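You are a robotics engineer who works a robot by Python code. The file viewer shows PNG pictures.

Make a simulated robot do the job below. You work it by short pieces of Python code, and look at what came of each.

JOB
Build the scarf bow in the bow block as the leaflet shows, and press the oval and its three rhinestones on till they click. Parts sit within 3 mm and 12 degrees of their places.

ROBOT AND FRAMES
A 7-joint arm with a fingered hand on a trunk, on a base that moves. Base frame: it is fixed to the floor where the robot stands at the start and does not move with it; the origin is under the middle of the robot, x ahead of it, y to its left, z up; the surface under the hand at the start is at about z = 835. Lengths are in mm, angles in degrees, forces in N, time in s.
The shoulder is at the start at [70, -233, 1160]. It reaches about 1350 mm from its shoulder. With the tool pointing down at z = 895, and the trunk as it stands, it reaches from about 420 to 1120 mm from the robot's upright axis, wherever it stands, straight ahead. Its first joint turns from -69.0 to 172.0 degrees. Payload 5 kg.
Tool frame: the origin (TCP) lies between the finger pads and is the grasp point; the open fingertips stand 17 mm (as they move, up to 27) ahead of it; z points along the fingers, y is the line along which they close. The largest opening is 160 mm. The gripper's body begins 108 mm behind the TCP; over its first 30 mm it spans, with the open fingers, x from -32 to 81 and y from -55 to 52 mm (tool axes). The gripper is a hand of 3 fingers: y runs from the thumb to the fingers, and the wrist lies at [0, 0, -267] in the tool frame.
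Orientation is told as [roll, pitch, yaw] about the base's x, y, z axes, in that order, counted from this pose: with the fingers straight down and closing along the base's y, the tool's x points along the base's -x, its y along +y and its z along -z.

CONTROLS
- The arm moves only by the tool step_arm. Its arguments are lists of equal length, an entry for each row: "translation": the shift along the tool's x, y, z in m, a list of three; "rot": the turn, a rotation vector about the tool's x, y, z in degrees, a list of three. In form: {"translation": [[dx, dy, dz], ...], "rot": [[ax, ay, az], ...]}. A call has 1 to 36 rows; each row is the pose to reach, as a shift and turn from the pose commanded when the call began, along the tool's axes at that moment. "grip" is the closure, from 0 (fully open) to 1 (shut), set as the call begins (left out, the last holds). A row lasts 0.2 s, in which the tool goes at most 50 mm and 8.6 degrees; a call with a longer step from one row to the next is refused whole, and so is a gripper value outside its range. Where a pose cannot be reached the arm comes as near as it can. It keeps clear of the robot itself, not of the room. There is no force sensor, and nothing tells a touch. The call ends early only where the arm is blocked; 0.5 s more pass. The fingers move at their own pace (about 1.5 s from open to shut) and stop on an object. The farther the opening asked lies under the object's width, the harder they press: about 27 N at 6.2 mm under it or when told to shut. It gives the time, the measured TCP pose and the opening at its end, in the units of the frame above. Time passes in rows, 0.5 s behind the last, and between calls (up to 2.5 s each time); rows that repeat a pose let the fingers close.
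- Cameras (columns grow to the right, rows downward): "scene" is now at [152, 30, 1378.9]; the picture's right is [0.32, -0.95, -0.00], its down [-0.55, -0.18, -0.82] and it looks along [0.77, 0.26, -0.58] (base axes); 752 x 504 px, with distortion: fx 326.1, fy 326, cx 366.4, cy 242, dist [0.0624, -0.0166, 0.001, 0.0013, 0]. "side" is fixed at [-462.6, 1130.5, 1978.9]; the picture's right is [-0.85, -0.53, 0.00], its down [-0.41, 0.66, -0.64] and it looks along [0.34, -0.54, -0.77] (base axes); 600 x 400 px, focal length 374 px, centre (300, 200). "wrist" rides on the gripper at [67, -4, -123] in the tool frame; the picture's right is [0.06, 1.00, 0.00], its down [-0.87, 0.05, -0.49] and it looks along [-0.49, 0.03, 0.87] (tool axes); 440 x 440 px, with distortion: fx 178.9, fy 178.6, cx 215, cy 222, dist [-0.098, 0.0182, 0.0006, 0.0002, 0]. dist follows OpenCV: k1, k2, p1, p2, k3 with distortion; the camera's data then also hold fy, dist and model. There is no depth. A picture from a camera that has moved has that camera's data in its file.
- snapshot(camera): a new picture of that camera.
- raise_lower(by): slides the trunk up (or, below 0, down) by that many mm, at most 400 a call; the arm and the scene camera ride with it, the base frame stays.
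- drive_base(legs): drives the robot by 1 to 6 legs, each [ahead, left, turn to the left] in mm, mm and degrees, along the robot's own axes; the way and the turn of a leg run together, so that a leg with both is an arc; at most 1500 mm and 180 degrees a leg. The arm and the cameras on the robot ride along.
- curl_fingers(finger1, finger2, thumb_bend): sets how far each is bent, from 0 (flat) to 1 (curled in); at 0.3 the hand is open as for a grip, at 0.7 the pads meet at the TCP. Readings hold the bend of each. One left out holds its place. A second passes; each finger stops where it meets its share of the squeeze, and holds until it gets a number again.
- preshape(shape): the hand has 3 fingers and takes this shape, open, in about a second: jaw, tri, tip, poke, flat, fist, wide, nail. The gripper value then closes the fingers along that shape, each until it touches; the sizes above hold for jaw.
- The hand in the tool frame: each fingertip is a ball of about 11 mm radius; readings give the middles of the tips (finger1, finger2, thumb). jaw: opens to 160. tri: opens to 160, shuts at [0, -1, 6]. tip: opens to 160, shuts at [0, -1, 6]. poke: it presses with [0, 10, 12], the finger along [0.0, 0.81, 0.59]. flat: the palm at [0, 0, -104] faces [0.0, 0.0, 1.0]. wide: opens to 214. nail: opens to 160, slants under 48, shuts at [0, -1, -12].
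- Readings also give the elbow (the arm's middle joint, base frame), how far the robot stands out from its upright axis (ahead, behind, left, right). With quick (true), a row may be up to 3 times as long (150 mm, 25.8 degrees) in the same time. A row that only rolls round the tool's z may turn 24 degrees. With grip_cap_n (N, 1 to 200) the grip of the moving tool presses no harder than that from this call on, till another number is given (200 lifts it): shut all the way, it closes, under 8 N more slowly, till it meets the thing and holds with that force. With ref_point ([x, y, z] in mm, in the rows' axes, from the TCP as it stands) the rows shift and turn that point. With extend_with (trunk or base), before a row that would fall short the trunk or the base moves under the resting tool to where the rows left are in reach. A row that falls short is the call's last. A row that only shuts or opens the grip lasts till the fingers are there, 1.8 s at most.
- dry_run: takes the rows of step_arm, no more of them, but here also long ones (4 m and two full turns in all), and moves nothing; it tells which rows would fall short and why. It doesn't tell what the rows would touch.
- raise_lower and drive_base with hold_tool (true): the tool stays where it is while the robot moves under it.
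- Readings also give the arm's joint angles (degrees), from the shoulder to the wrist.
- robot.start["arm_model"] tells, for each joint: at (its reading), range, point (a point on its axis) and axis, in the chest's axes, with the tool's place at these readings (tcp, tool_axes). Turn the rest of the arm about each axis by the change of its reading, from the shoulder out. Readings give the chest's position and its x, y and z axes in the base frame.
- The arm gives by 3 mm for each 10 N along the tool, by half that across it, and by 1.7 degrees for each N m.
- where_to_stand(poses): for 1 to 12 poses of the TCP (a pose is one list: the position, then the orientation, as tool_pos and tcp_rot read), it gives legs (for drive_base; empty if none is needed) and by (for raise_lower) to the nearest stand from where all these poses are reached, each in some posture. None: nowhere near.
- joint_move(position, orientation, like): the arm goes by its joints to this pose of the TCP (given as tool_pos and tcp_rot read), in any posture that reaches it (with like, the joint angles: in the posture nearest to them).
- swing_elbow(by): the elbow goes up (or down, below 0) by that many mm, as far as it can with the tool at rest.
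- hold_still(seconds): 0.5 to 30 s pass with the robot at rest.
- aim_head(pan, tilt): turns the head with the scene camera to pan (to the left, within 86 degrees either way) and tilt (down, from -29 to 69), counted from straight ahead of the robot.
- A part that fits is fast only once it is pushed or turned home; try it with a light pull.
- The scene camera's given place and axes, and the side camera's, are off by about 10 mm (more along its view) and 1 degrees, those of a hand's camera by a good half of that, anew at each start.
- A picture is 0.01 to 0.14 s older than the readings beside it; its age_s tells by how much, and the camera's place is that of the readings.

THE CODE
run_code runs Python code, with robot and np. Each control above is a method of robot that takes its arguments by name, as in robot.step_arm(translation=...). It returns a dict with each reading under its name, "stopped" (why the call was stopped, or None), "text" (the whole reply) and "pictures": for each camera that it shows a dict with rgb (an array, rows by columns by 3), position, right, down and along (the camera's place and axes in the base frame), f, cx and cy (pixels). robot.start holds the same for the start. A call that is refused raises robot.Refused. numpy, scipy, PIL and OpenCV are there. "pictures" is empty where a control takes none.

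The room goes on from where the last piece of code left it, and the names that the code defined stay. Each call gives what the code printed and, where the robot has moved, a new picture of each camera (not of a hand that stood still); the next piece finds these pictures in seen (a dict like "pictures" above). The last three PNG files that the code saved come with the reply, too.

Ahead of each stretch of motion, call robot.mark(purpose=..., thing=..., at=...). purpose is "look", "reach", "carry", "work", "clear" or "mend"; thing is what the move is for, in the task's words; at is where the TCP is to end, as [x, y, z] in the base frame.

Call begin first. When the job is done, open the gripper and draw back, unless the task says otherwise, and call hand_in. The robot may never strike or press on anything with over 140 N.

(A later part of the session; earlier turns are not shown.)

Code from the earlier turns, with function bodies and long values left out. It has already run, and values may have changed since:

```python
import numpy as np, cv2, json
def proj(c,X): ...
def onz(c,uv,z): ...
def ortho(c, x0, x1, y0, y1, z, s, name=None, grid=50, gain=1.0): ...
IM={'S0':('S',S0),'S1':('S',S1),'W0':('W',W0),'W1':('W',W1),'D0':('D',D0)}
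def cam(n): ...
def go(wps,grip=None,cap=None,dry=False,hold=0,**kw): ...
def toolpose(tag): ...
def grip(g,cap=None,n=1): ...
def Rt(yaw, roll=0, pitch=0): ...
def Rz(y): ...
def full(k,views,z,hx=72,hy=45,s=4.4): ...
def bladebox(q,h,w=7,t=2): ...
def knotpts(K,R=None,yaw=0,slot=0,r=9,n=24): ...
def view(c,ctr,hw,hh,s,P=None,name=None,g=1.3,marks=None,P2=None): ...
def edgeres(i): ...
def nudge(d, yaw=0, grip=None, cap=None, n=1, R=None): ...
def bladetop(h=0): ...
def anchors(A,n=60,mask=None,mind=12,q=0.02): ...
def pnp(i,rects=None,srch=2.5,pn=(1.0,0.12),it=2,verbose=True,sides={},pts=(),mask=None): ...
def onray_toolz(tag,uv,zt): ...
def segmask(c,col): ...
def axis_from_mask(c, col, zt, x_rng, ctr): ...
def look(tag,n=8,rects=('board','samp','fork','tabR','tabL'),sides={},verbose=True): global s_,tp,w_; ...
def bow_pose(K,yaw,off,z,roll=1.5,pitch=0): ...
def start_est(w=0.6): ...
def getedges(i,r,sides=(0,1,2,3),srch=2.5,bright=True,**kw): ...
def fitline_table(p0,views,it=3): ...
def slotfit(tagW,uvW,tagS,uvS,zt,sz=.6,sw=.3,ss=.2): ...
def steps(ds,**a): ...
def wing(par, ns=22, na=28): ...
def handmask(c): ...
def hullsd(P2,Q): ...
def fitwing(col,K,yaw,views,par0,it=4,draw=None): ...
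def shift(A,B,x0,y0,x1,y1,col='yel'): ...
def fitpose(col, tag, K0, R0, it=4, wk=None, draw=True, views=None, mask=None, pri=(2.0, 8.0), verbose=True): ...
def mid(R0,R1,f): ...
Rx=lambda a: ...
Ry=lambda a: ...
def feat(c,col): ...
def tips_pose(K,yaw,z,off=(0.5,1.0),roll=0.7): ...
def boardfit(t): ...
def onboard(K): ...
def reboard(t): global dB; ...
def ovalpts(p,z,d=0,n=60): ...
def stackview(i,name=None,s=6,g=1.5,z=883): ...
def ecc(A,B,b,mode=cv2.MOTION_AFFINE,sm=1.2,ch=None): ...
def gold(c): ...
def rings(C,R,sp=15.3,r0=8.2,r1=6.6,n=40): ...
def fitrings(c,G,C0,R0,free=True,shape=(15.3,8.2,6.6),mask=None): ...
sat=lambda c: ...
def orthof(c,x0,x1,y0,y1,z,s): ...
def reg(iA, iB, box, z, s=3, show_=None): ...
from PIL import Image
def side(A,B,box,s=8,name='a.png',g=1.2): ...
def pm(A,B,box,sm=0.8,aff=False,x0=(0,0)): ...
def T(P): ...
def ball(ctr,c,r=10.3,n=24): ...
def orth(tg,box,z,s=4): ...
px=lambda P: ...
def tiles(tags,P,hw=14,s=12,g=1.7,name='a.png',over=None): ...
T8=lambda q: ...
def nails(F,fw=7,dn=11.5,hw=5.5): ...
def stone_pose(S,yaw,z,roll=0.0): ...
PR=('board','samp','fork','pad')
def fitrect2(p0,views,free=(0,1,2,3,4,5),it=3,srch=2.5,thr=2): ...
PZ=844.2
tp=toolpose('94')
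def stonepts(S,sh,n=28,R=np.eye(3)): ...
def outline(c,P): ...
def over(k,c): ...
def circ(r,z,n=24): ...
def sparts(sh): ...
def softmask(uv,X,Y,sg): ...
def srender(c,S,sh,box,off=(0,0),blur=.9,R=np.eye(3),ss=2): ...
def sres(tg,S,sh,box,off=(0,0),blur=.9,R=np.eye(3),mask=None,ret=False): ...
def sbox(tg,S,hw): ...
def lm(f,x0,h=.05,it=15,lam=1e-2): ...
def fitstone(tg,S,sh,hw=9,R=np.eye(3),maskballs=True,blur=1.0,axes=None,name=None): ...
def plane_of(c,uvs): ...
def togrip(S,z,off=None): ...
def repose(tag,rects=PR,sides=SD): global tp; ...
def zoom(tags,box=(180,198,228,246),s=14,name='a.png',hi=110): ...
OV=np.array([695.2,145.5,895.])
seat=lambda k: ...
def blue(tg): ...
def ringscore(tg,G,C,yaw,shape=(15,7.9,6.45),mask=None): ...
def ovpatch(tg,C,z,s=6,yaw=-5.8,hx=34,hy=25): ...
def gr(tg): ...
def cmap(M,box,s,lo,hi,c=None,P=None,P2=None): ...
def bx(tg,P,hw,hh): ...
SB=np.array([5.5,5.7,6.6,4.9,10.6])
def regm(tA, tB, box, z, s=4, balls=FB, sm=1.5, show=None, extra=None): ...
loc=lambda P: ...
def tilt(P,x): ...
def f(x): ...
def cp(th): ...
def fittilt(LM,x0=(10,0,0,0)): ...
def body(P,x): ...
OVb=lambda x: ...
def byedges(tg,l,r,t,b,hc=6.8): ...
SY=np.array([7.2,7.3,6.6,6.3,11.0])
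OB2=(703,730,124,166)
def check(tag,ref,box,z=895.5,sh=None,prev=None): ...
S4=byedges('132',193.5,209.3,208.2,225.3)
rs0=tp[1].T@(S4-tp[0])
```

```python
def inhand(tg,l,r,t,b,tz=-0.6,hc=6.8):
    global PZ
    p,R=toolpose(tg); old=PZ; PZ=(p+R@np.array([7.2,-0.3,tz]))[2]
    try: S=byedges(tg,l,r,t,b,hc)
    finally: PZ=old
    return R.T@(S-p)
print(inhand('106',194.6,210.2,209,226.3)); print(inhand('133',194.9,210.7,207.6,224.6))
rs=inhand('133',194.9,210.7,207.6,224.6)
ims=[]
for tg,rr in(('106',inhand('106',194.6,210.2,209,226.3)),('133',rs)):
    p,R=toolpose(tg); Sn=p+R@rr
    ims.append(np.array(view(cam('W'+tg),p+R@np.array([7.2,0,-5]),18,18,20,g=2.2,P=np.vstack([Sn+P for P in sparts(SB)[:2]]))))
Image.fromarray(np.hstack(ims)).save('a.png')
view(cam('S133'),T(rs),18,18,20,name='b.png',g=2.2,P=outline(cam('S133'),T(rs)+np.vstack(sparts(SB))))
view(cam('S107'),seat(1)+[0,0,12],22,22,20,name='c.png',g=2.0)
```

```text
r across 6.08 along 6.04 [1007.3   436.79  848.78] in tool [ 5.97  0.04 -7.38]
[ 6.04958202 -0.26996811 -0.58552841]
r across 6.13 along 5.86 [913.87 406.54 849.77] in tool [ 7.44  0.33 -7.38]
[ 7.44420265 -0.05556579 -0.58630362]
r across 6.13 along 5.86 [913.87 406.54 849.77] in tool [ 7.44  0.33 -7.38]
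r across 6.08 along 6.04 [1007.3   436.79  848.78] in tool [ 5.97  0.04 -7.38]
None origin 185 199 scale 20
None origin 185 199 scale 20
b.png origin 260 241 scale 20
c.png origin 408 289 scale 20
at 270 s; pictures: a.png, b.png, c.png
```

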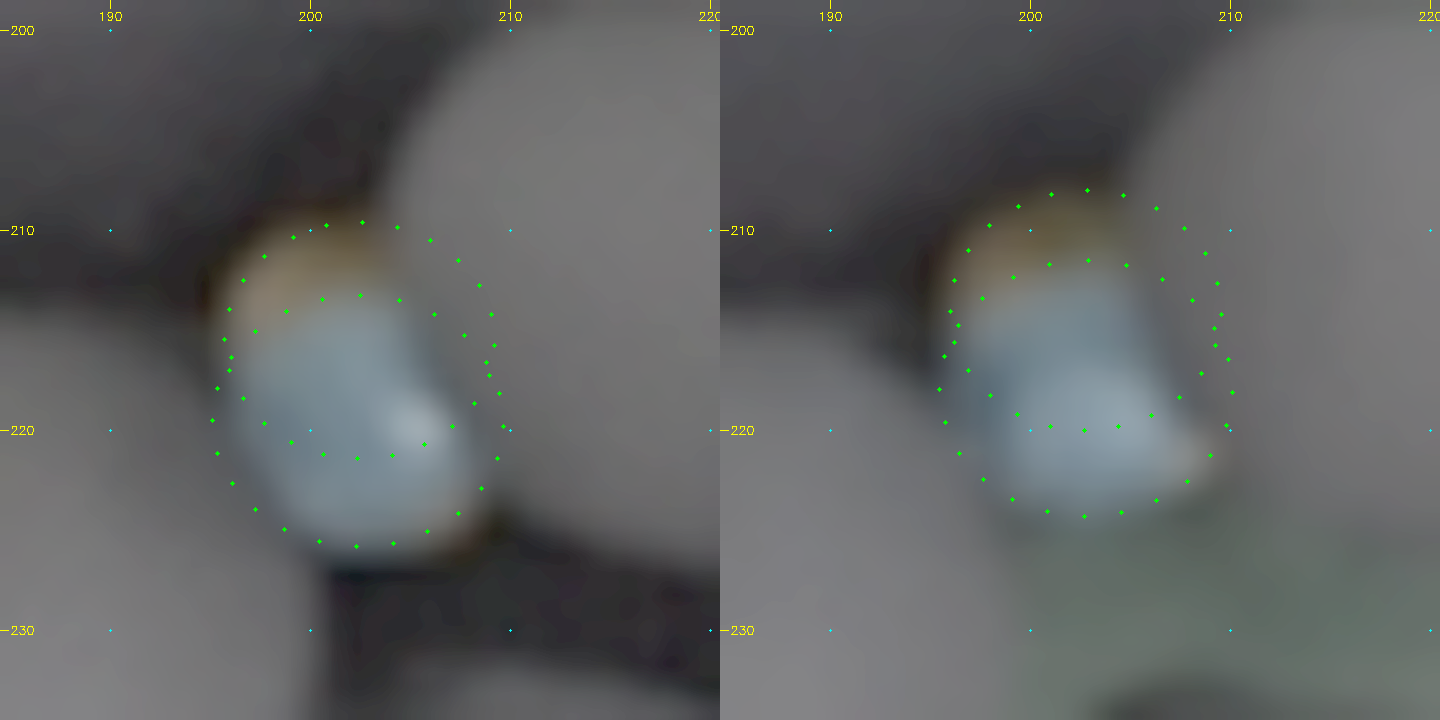

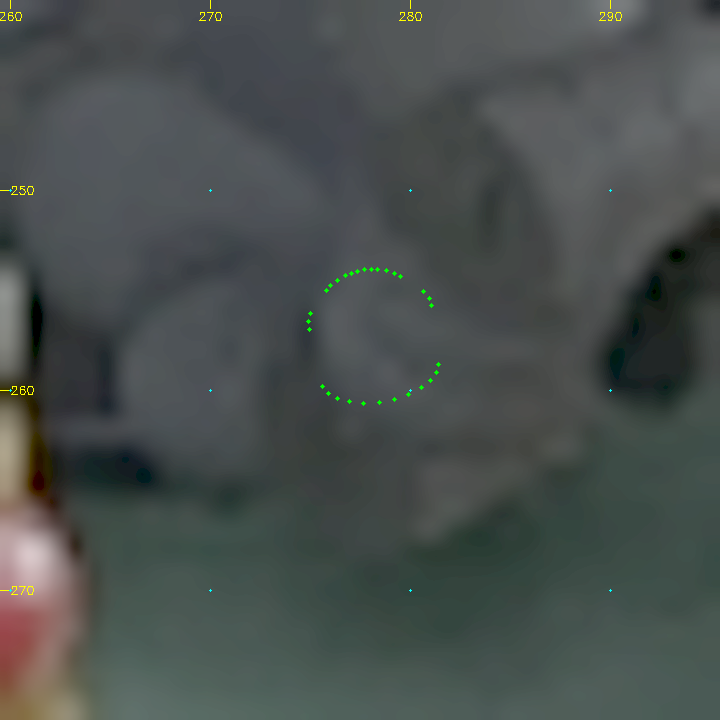

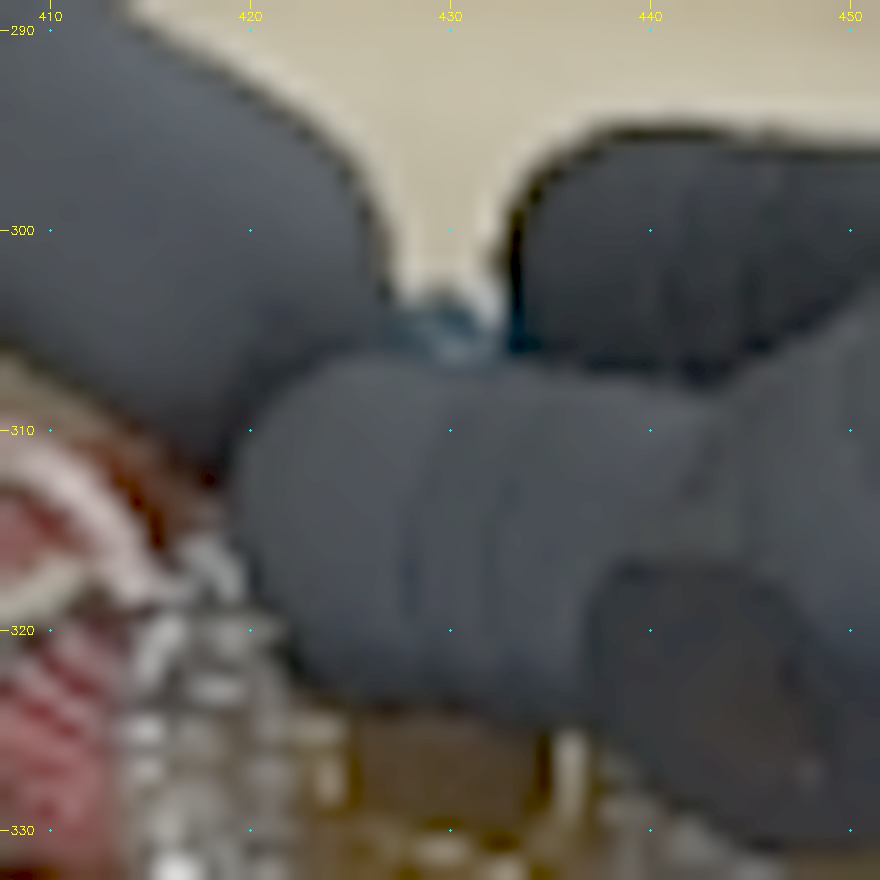

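```python
Rg=Rt(149,3.0,0); TG=seat(-1)
pg=TG+[0,0,10.5]-Rg@rs; print(TG,pg)
wps=[((tp[0][0]-3,tp[0][1]-4,895),Rg),((800,255,940),Rg),((pg[0]+4,pg[1]+5,935),Rg),(pg,Rg)]
r=go(wps,start=tp,v=38,rnd=28)
look('134',n=6)
e,f_=regm('W128','W134',OB2,895.5); print(e,f_)
e2,f_=regm('W123','W134',OB2,895.5); print(e2,f_)
c=cam('W134'); Sn=T(rs); print('stone-seat',Sn-TG)
view(c,seat(-1)+[10,0,0],36,36,13,name='a.png',g=1.4,P=np.r_[rings(OV,Rz(-5.8),15,7.9,6.45,n=16),ovalpts([OV[0],OV[1],-5.8,30,21],893.8)],P2=np.vstack([Sn+P for P in sparts(SB)[:2]]))
view(cam('S134'),seat(0),30,30,14,name='c.png',g=1.7,P=rings(OV,Rz(-5.8),15,7.9,6.45,n=16),P2=outline(cam('S134'),Sn+np.vstack(sparts(SB))))
```

```text
[680.27678937 147.01584446 895.        ] [673.85147918 150.77602639 904.91740797]
14 rows
{'stopped': None, 'time_s': 273.5, 'tool_pos': [675.8, 151.7, 902.7], 'tcp_rot': [2.9, 0.1, 148.7], 'opening': 1.5, 'shape': 'nail', 'bend': [0.73, 0.75, 0.61], 'fingertips': [[14.8, 13.2, -10.6], [-15.3, 7.6, -12.6], [-0.6, -13.1, -13.2]], 'joint angles': [151.2, 26.1, -113.1, 136.0, -55.4, 44.0, -37.8], 'robot x, y, heading': [232.2, 204.1, 0.1], 'chest position': [235.3, 204.7, 959.5]}
mount [  66.13   -4.06 -124.45] rot [0.08 0.04 0.08] scene [ 391.6  208.7 1191.3] [ 0.8804  0.0481 -0.4718]
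W134 dp [1.46 0.5  0.05 0.07 0.14 0.06] cost 23.7 edges [('board', 0, 50), ('samp', 0, 12), ('samp', 1, 16), ('samp', 2, 13), ('samp', 3, 12), ('tabR', 1, 17), ('tabR', 2, 4), ('tabL', 0, 5), ('tabL', 2, 5)] pts 0
tool [674.21 150.52 905.16] [2.9800e+00 9.0000e-02 1.4876e+02] minus reading [-1.6 -1.2  2.5]
[-0.37957833  0.3454562   0.        ] 0.1548
[-0.69446018  0.93750394  0.        ] 0.1701
stone-seat [ 0.34192936 -0.28673284 10.75414283]
a.png origin 161 164 scale 13
c.png origin 400 296 scale 14
at 274 s; pictures: scene, wrist, side, a.png, c.png
```

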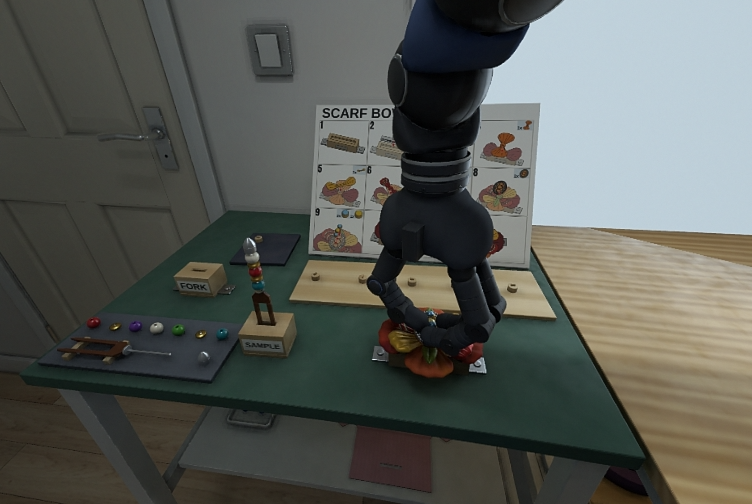

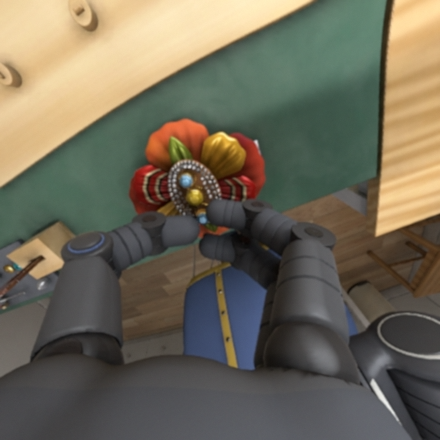

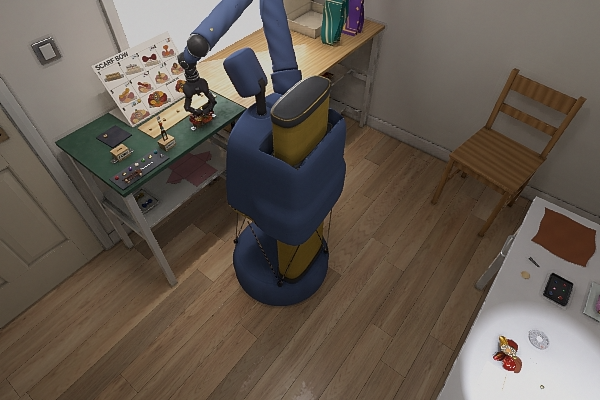

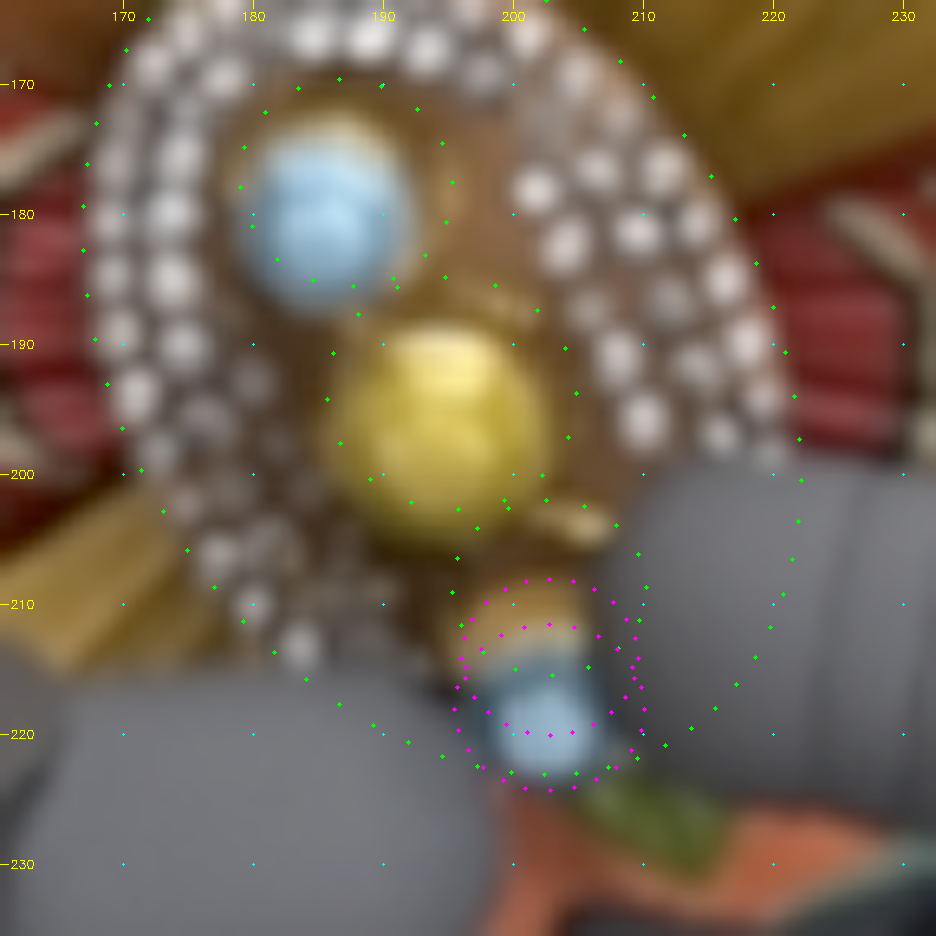

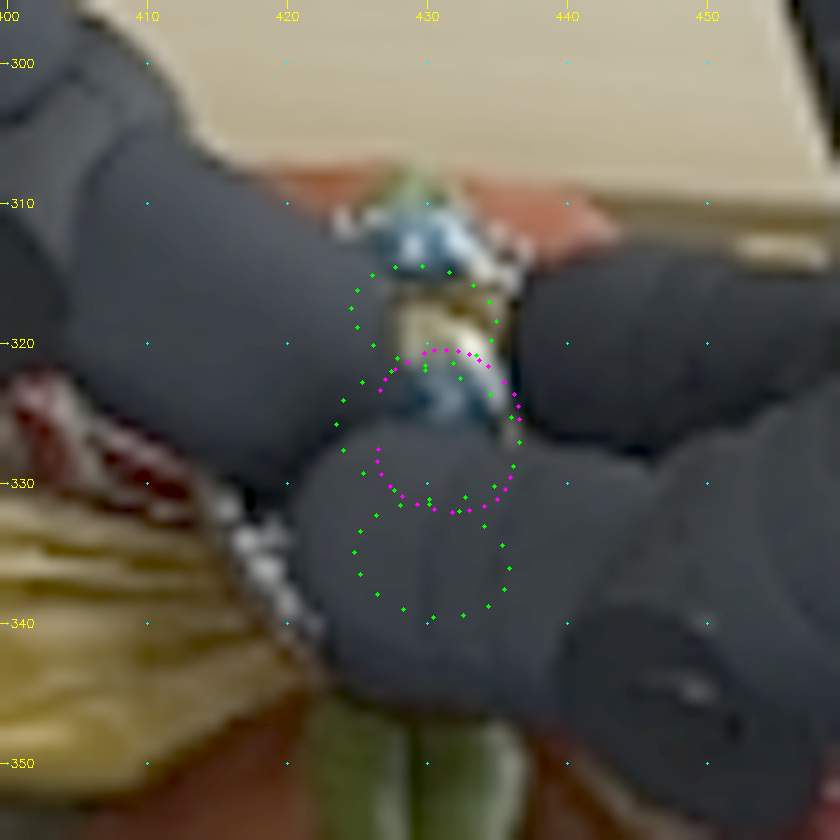

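```python
ims=[]
bx=(660,730,118,174); s=10
for tg in ['W114','W123','W128','W134']:
    im=np.array(ortho(cam(tg),*bx,895.3,s,None,0,1.4))
    for P in rings(OV,Rz(-5.8),15,7.9,6.45,n=20): cv2.circle(im,(int(round((bx[3]-P[1])*s)),int(round((bx[1]-P[0])*s))),1,(0,255,0),-1)
    ims.append(im)
Image.fromarray(np.hstack(ims)).save('a.png')
for a in ['W107','W111','W112','W114','W123','W128']:
    print(a,regm(a,'W134',(690,728,122,168),895.5),regm(a,'W134',OB2,895.5))
```

```text
W107 (array([-0.63829552,  0.13245509,  0.        ]), 0.2048) (array([-0.87610722,  0.2902643 ,  0.        ]), 0.2143)
W111 (array([-0.6201462 ,  1.36881275,  0.        ]), 0.233) (array([-0.83734272,  1.42357906,  0.        ]), 0.2513)
W112 (array([-0.14252166,  1.62401148,  0.        ]), 0.2344) (array([-0.57063209,  2.13898612,  0.        ]), 0.2552)
W114 (array([  12.63775564, -116.07777546,    0.        ]), 0.2424) (array([  0.89403226, -30.40451259,   0.        ]), 0.2723)
W123 (array([-0.6394963,  0.920546 ,  0.       ]), 0.1627) (array([-0.69446018,  0.93750394,  0.        ]), 0.1701)
W128 (array([-0.19612059,  0.37287696,  0.        ]), 0.1771) (array([-0.37957833,  0.3454562 ,  0.        ]), 0.1548)
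at 274 s; pictures: none, as the robot has not moved
```

```python
Image.fromarray(np.hstack(ims[1:])).save('a.png')
ims2=[]
for tg in ['S118','S129','S133']:
    im=np.array(ortho(cam(tg),*bx,895.3,s,None,0,1.6))
    for P in rings(OV,Rz(-5.8),15,7.9,6.45,n=20): cv2.circle(im,(int(round((bx[3]-P[1])*s)),int(round((bx[1]-P[0])*s))),1,(0,255,0),-1)
    ims2.append(im)
Image.fromarray(np.hstack(ims2)).save('b.png')
print('ok')
```

```text
ok
at 274 s; pictures: a.png, b.png
```

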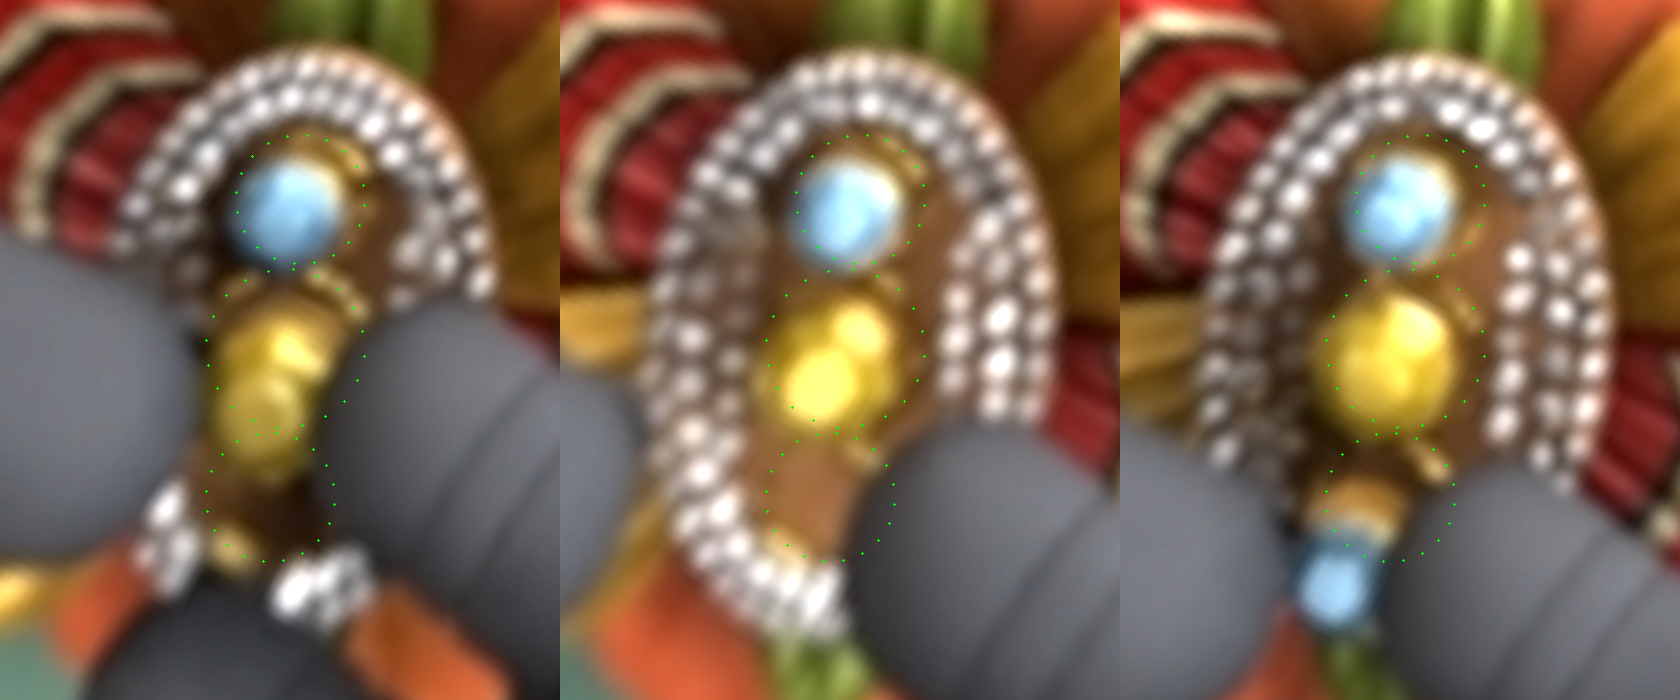

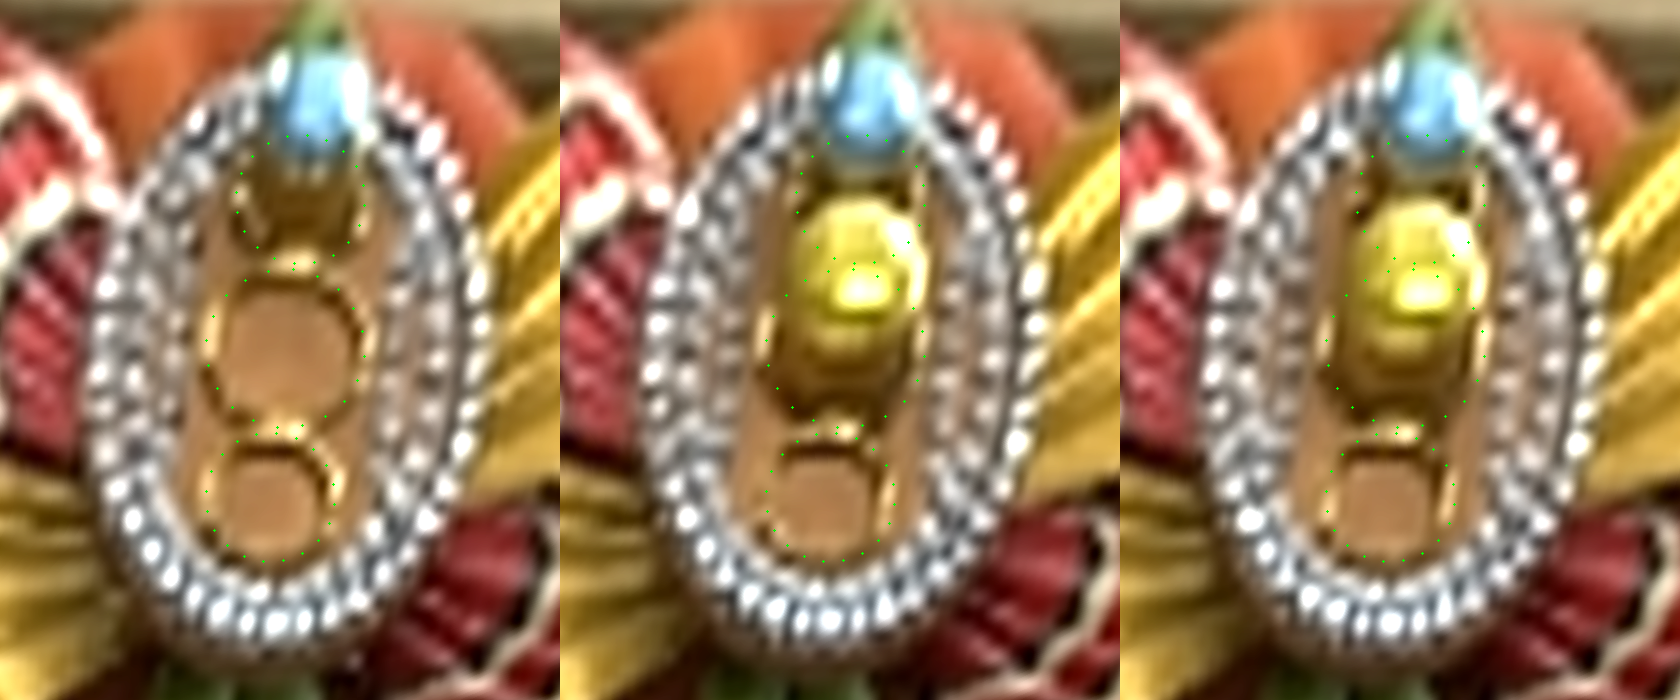

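```python
def edges_at(tg,l,r,t,b,z,hc=6.8):
    global PZ
    old=PZ; PZ=z
    try: return byedges(tg,l,r,t,b,hc)
    finally: PZ=old
zoom(['W134'],box=(172,166,216,230),s=15,name='a.png',hi=150)
c=cam('W134')
for z in(894,895):
    for k,sh in((1,SB),(0,SY)):
        uv=proj(c,seat(k)*[1,1,0]+[0,0,z]+np.vstack(sparts(sh))); print(z,k,np.round([uv[:,0].min(),uv[:,0].max(),uv[:,1].min(),uv[:,1].max()],1))
view(c,seat(0)+[0,0,3],26,32,15,name='b.png',g=1.6,P=np.r_[np.vstack([seat(1)+[-.5,.6,0]+P for P in sparts(SB)[:2]]),np.vstack([seat(0)+[-.5,.6,0]+P for P in sparts(SY)[:2]])],P2=np.vstack([T(rs)+P for P in sparts(SB)[:2]]));
```

```text
894 1 [179.  194.2 170.5 186.9]
894 0 [185.8 204.1 185.2 204.8]
895 1 [178.9 194.1 170.8 187.3]
895 0 [185.7 204.1 185.6 205.3]
b.png origin 169 163 scale 15
at 274 s; pictures: a.png, b.png
```

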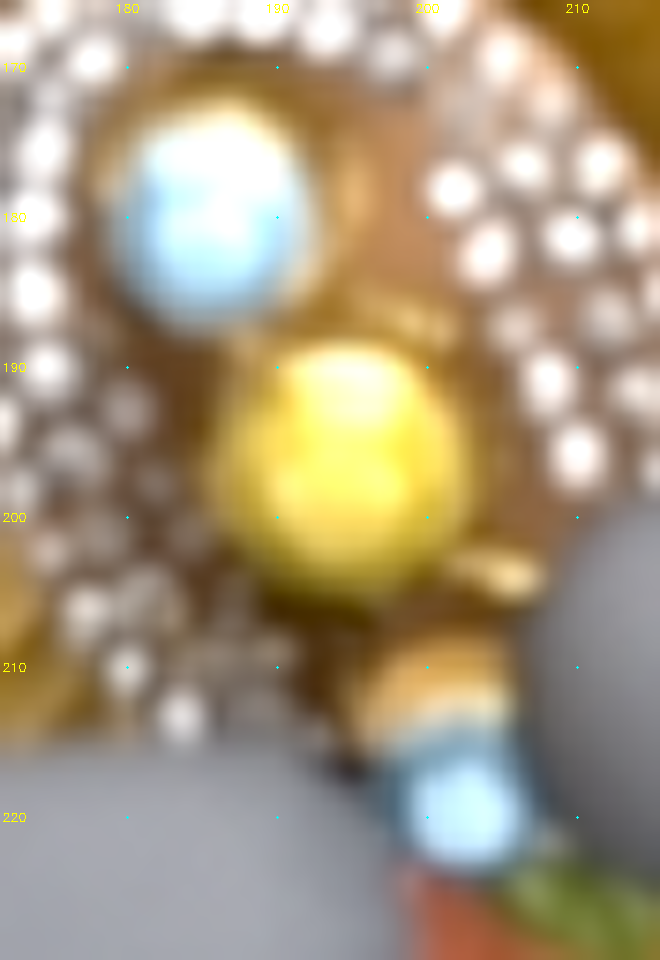

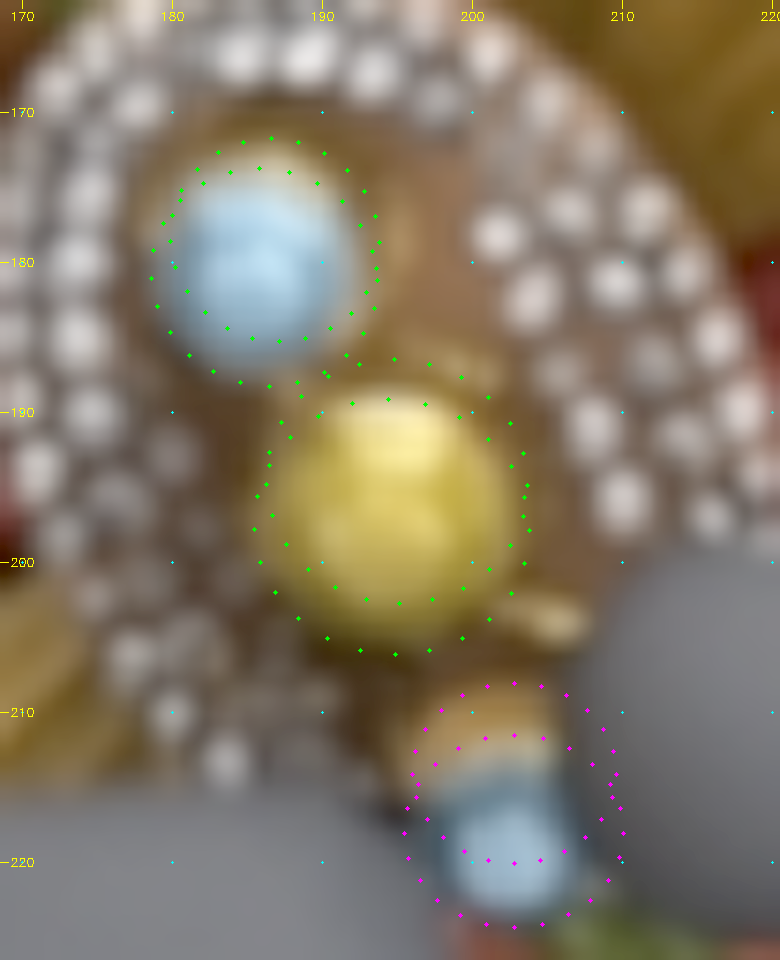

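```python
TG=seat(-1)+[-0.35,0.6,0]
r=steps([[-0.3,0.4,-3],[-0.45,0.6,-6.5],[-0.45,0.6,-8.2]])
e=check('135','W134',(690,728,122,168),sh=SB,prev='134')
```

```text
{'stopped': None, 'time_s': 274.4, 'tool_pos': [674.7, 154.4, 893.7], 'tcp_rot': [2.9, 0.1, 148.7], 'opening': 1.5, 'shape': 'nail', 'bend': [0.73, 0.75, 0.61], 'fingertips': [[14.8, 13.2, -10.6], [-15.3, 7.6, -12.6], [-0.6, -13.1, -13.2]], 'joint angles': [150.8, 25.6, -113.6, 136.3, -54.5, 42.9, -37.2], 'robot x, y, heading': [232.1, 204.1, 0.1], 'chest position': [236.8, 203.1, 958.9]}
mount [  67.26   -4.53 -124.17] rot [0.03 0.02 0.15] scene [ 391.5  208.7 1191.9] [ 0.8804  0.0482 -0.4717]
W135 dp [ 2.13  0.46 -0.54  0.04  0.06  0.08] cost 21.7 edges [('board', 0, 47), ('samp', 0, 14), ('samp', 1, 17), ('samp', 2, 11), ('samp', 3, 14), ('tabR', 1, 15), ('tabR', 2, 5), ('tabL', 0, 5)] pts 0
tool [674.4  152.41 896.36] [2.8900e+00 1.0000e-01 1.4878e+02] minus reading [-0.3 -2.   2.7]
reg [0.83 0.2  0.  ] 0.117 stone-seat [0.05 0.81 1.95]
thumb (array([-7.715, -0.088]), 0.1198)
orange (array([-0.424, -0.88 ]), 0.0641)
boltR (array([-0.064,  0.233]), 0.0687)
a.png origin 164 174 scale 13
c.png origin 400 297 scale 14
at 275 s; pictures: scene, wrist, side, a.png, c.png
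```

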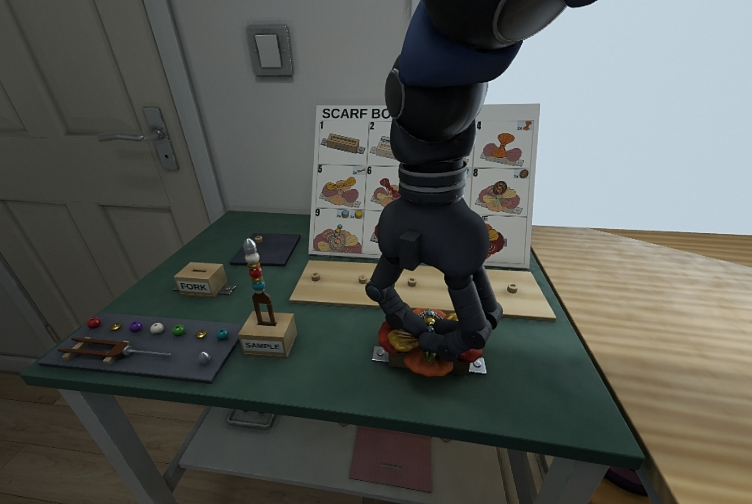

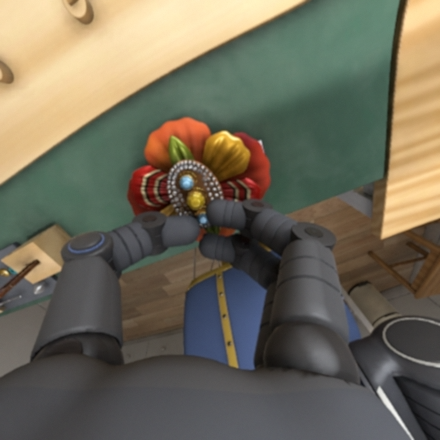

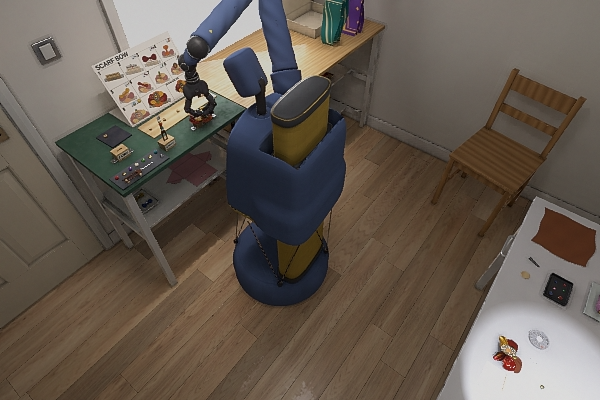

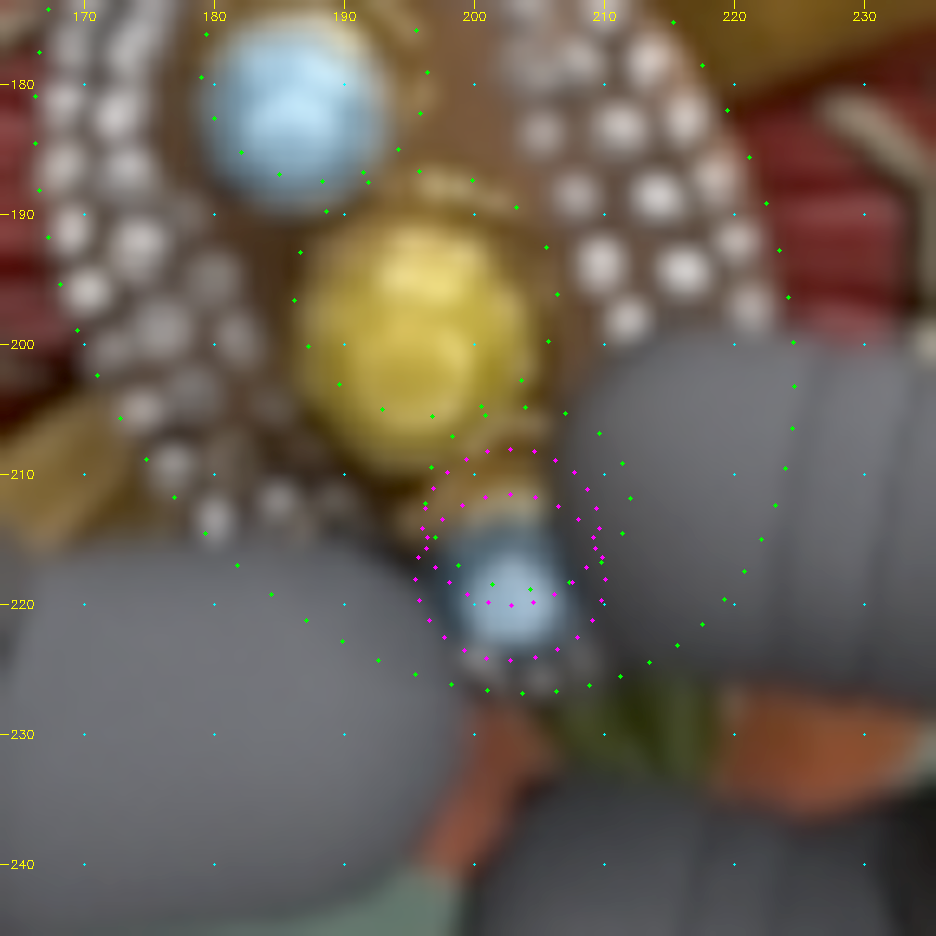

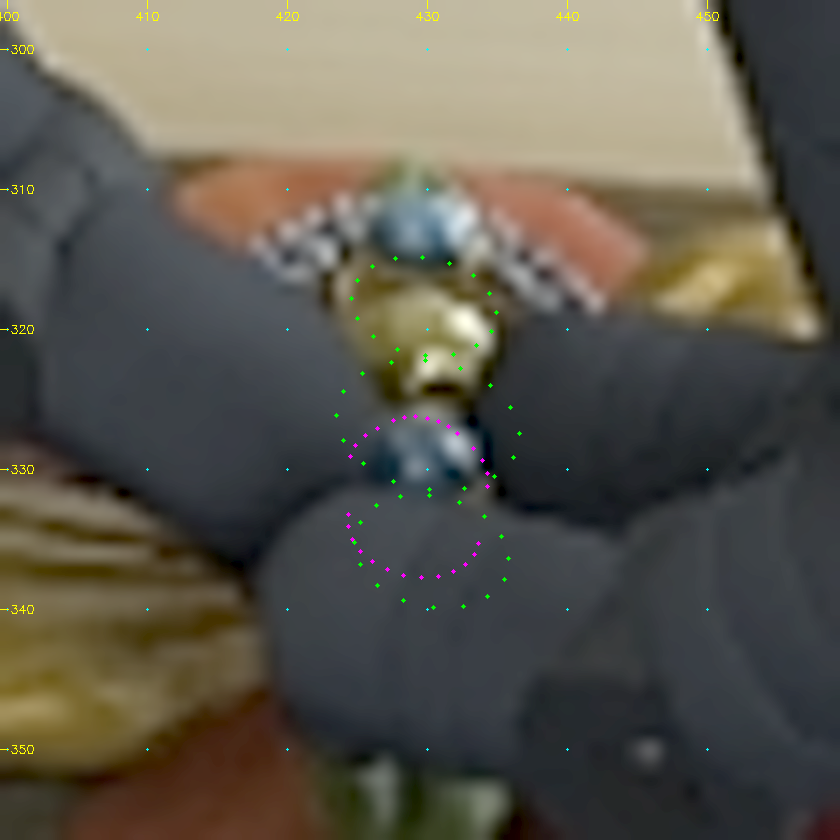

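```python
def cmpS(a,b):
    A=IM['S'+a][1];B=IM['S'+b][1]
    for nm,bb in(('farblue',(426,308,434,317)),('orangeNear',(412,368,448,380)),('redL',(376,332,388,350)),('redR',(476,345,490,360)),('boltL',(372,346,388,362)),('boltR',(470,360,490,376)),('sample',(240,335,285,356))):
        print(nm,pm(A,B,bb),end='; ')
    print()
cmpS('134','135')
A=IM['W134'][1]
for nm,bx_,z in(('oval',(703,730,124,166),895.5),('orange far',(735,765,120,165),880),('yellow',(712,745,95,125),885),('striped',(705,735,172,200),888)):
    print(nm,regm('W134','W135',bx_,z))
ims=[np.array(view(cam('S'+t),seat(0)+[0,0,-15],62,45,7,g=1.7)) for t in('134','135')]
Image.fromarray(np.hstack(ims)).save('a.png')
```

```text
farblue (array([ 0.101, -0.141]), 0.0773); orangeNear (array([-0.503, -0.911]), 0.0537); redL (array([-0.002,  0.099]), 0.0513); redR (array([-0.607,  0.713]), 0.1902); boltL (array([0.042, 0.194]), 0.0568); boltR (array([-0.198,  0.127]), 0.0932); sample (array([0.091, 0.242]), 0.0446); 
oval (array([0.84573835, 0.16593027, 0.        ]), 0.0979)
orange far (array([ 0.12503959, -0.12173332,  0.        ]), 0.0336)
yellow (array([0.57964801, 0.16369023, 0.        ]), 0.0439)
striped (array([ 0.78120064, -0.09144584,  0.        ]), 0.0739)
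None origin 367 290 scale 7
None origin 367 291 scale 7
at 275 s; pictures: a.png
```

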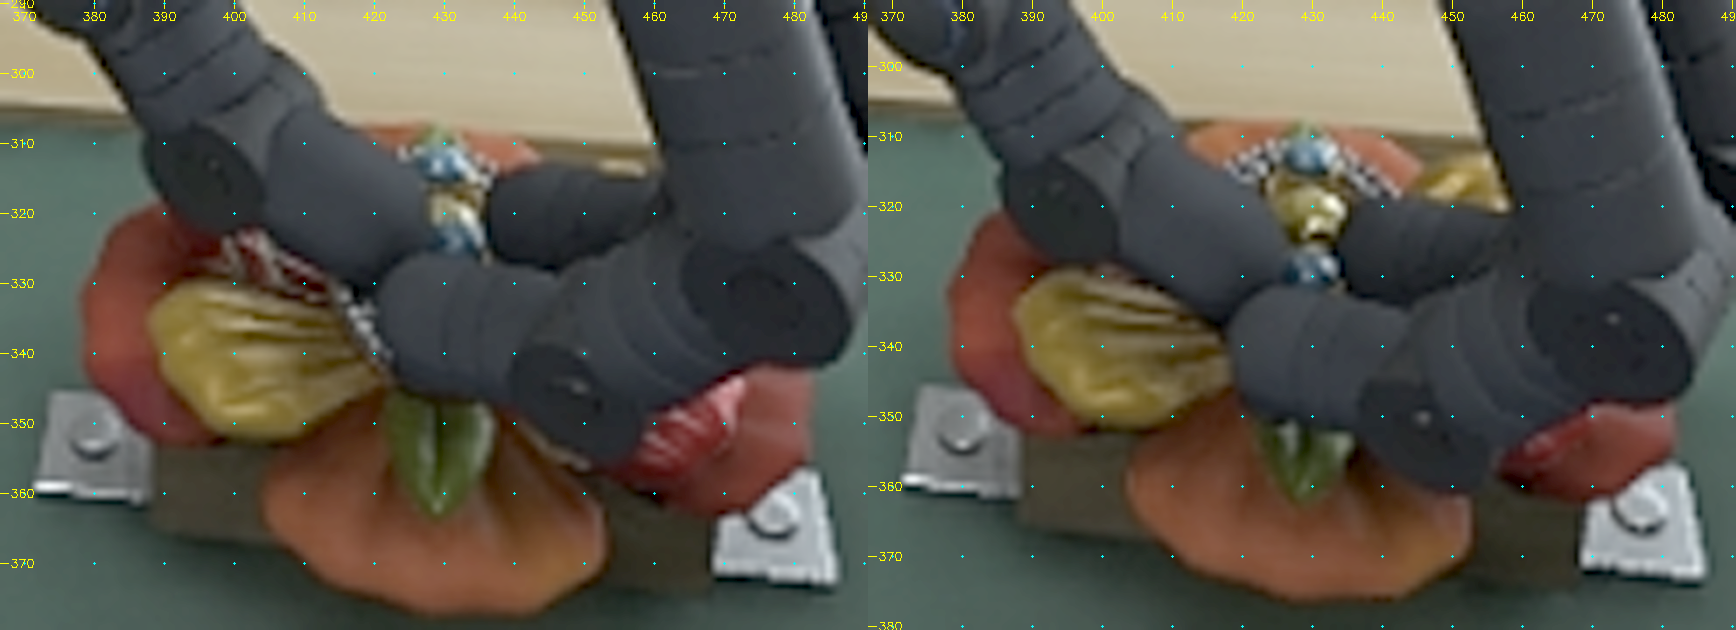

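```python
def osh(a,b):
    A=IM['S'+a][1];B=IM['S'+b][1]
    P0=np.array([640,150,878.]); d=proj(cam('S'+b),P0)-proj(cam('S'+a),P0)
    u=np.round(proj(cam('S'+a),P0)).astype(int)
    r=pm(A,B,(u[0]-18,u[1]-6,u[0]+18,u[1]+7),x0=tuple(d))
    P1=np.array([690,82,838.]); d1=proj(cam('S'+b),P1)-proj(cam('S'+a),P1); u1=np.round(proj(cam('S'+a),P1)).astype(int)
    r1=pm(A,B,(u1[0]-9,u1[1]-5,u1[0]+10,u1[1]+9),x0=tuple(d1))
    return u,np.round(r[0]-d,2),r[1],u1,np.round(r1[0]-d1,2)
for b in ['100','106','107','108','109','110','111','112','123','124','125','126','127','128','129','133','134','135']:
    print(b,osh('118',b))
```

```text
100 (array([433, 375]), array([-0.74,  0.6 ]), 0.0429, array([479, 365]), array([0.1 , 0.01]))
106 (array([433, 375]), array([-0.7 ,  0.57]), 0.0404, array([479, 365]), array([0.08, 0.07]))
107 (array([433, 375]), array([-0.8 ,  0.68]), 0.0516, array([479, 365]), array([-0.08,  0.07]))
108 (array([433, 375]), array([-0.82,  0.67]), 0.0548, array([479, 365]), array([-0.1 ,  0.04]))
109 (array([433, 375]), array([-0.13,  0.3 ]), 0.0568, array([479, 365]), array([-0.04,  0.05]))
110 (array([433, 375]), array([-0.24,  0.75]), 0.0546, array([479, 365]), array([-0.08,  0.06]))
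111 (array([433, 375]), array([-0.09,  0.69]), 0.0534, array([479, 365]), array([0.19, 0.05]))
112 (array([433, 375]), array([-0.29,  0.67]), 0.0516, array([479, 365]), array([-0.08,  0.  ]))
123 (array([433, 375]), array([-0.2 ,  0.07]), 0.0634, array([479, 365]), array([-0.16, -0.01]))
124 (array([433, 375]), array([-0.19,  0.13]), 0.0592, array([479, 365]), array([-0.12, -0.05]))
125 (array([433, 375]), array([-0.23,  0.14]), 0.061, array([479, 365]), array([-0.14, -0.11]))
126 (array([433, 375]), array([-0.71, -0.61]), 0.065, array([479, 365]), array([-0.25, -0.34]))
127 (array([433, 375]), array([-0.77,  0.18]), 0.0644, array([479, 365]), array([-0.22, -0.16]))
128 (array([433, 375]), array([-0.7 ,  0.06]), 0.0534, array([479, 365]), array([-0.18, -0.1 ]))
129 (array([433, 375]), array([-0.71, -0.11]), 0.0386, array([479, 365]), array([-0.06, -0.23]))
133 (array([433, 375]), array([-0.71,  0.04]), 0.0398, array([479, 365]), array([-0.01, -0.07]))
134 (array([433, 375]), array([-0.8 ,  0.21]), 0.0807, array([479, 365]), array([-0.16, -0.05]))
135 (array([433, 375]), array([-1.29, -1.02]), 0.1074, array([479, 365]), array([-0.27, -0.28]))
at 275 s; pictures: none, as the robot has not moved
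```

```python
c=cam('W135'); p,R=tp
def ontool(c,uv,tz):
    a=onz(c,np.array(uv,float),900.); d=a-c['position']; o=R.T@(c['position']-p); d=R.T@d
    return o+d*(tz-o[2])/d[2]
for tz in(-10.5,-11.5,-12.5): print(np.round(ontool(c,(221.3,212.2),tz),2),np.round(ontool(c,(185.5,229.5),tz-1.5),2))
Y=seat(0)+[-0.35+.83,0.8,0]
print('yellow axis in tool',np.round(R.T@(Y+[0,0,7]-p),2),np.round(R.T@(Y+[0,0,11]-p),2))
F=np.array([[14.8,12.2,-11.5],[-15.3,7.6,-12.6],[0,-13.1,-13.2]])
view(c,T([10,3,-8]),36,30,14,name='a.png',g=1.8,P=np.vstack([ball(T(q),c,r=10.3) for q in F]),P2=np.vstack([Y+P for P in sparts(SY)[:2]]))
cs=cam('S135')
view(cs,T([7,0,-8]),30,24,16,name='b.png',g=2.2,P=np.vstack([ball(T(q),cs,r=10.3) for q in F]),P2=outline(cs,Y+np.vstack(sparts(SY))));
```

```text
[ 14.94  14.14 -10.5 ] [ -0.77 -12.76 -12.  ]
[ 15.45  14.07 -11.5 ] [ -0.13 -12.6  -13.  ]
[ 15.95  14.   -12.5 ] [  0.52 -12.45 -14.  ]
yellow axis in tool [21.37 -5.51 -5.89] [21.38 -5.31 -9.89]
a.png origin 170 186 scale 14
b.png origin 399 306 scale 16
at 275 s; pictures: a.png, b.png
```

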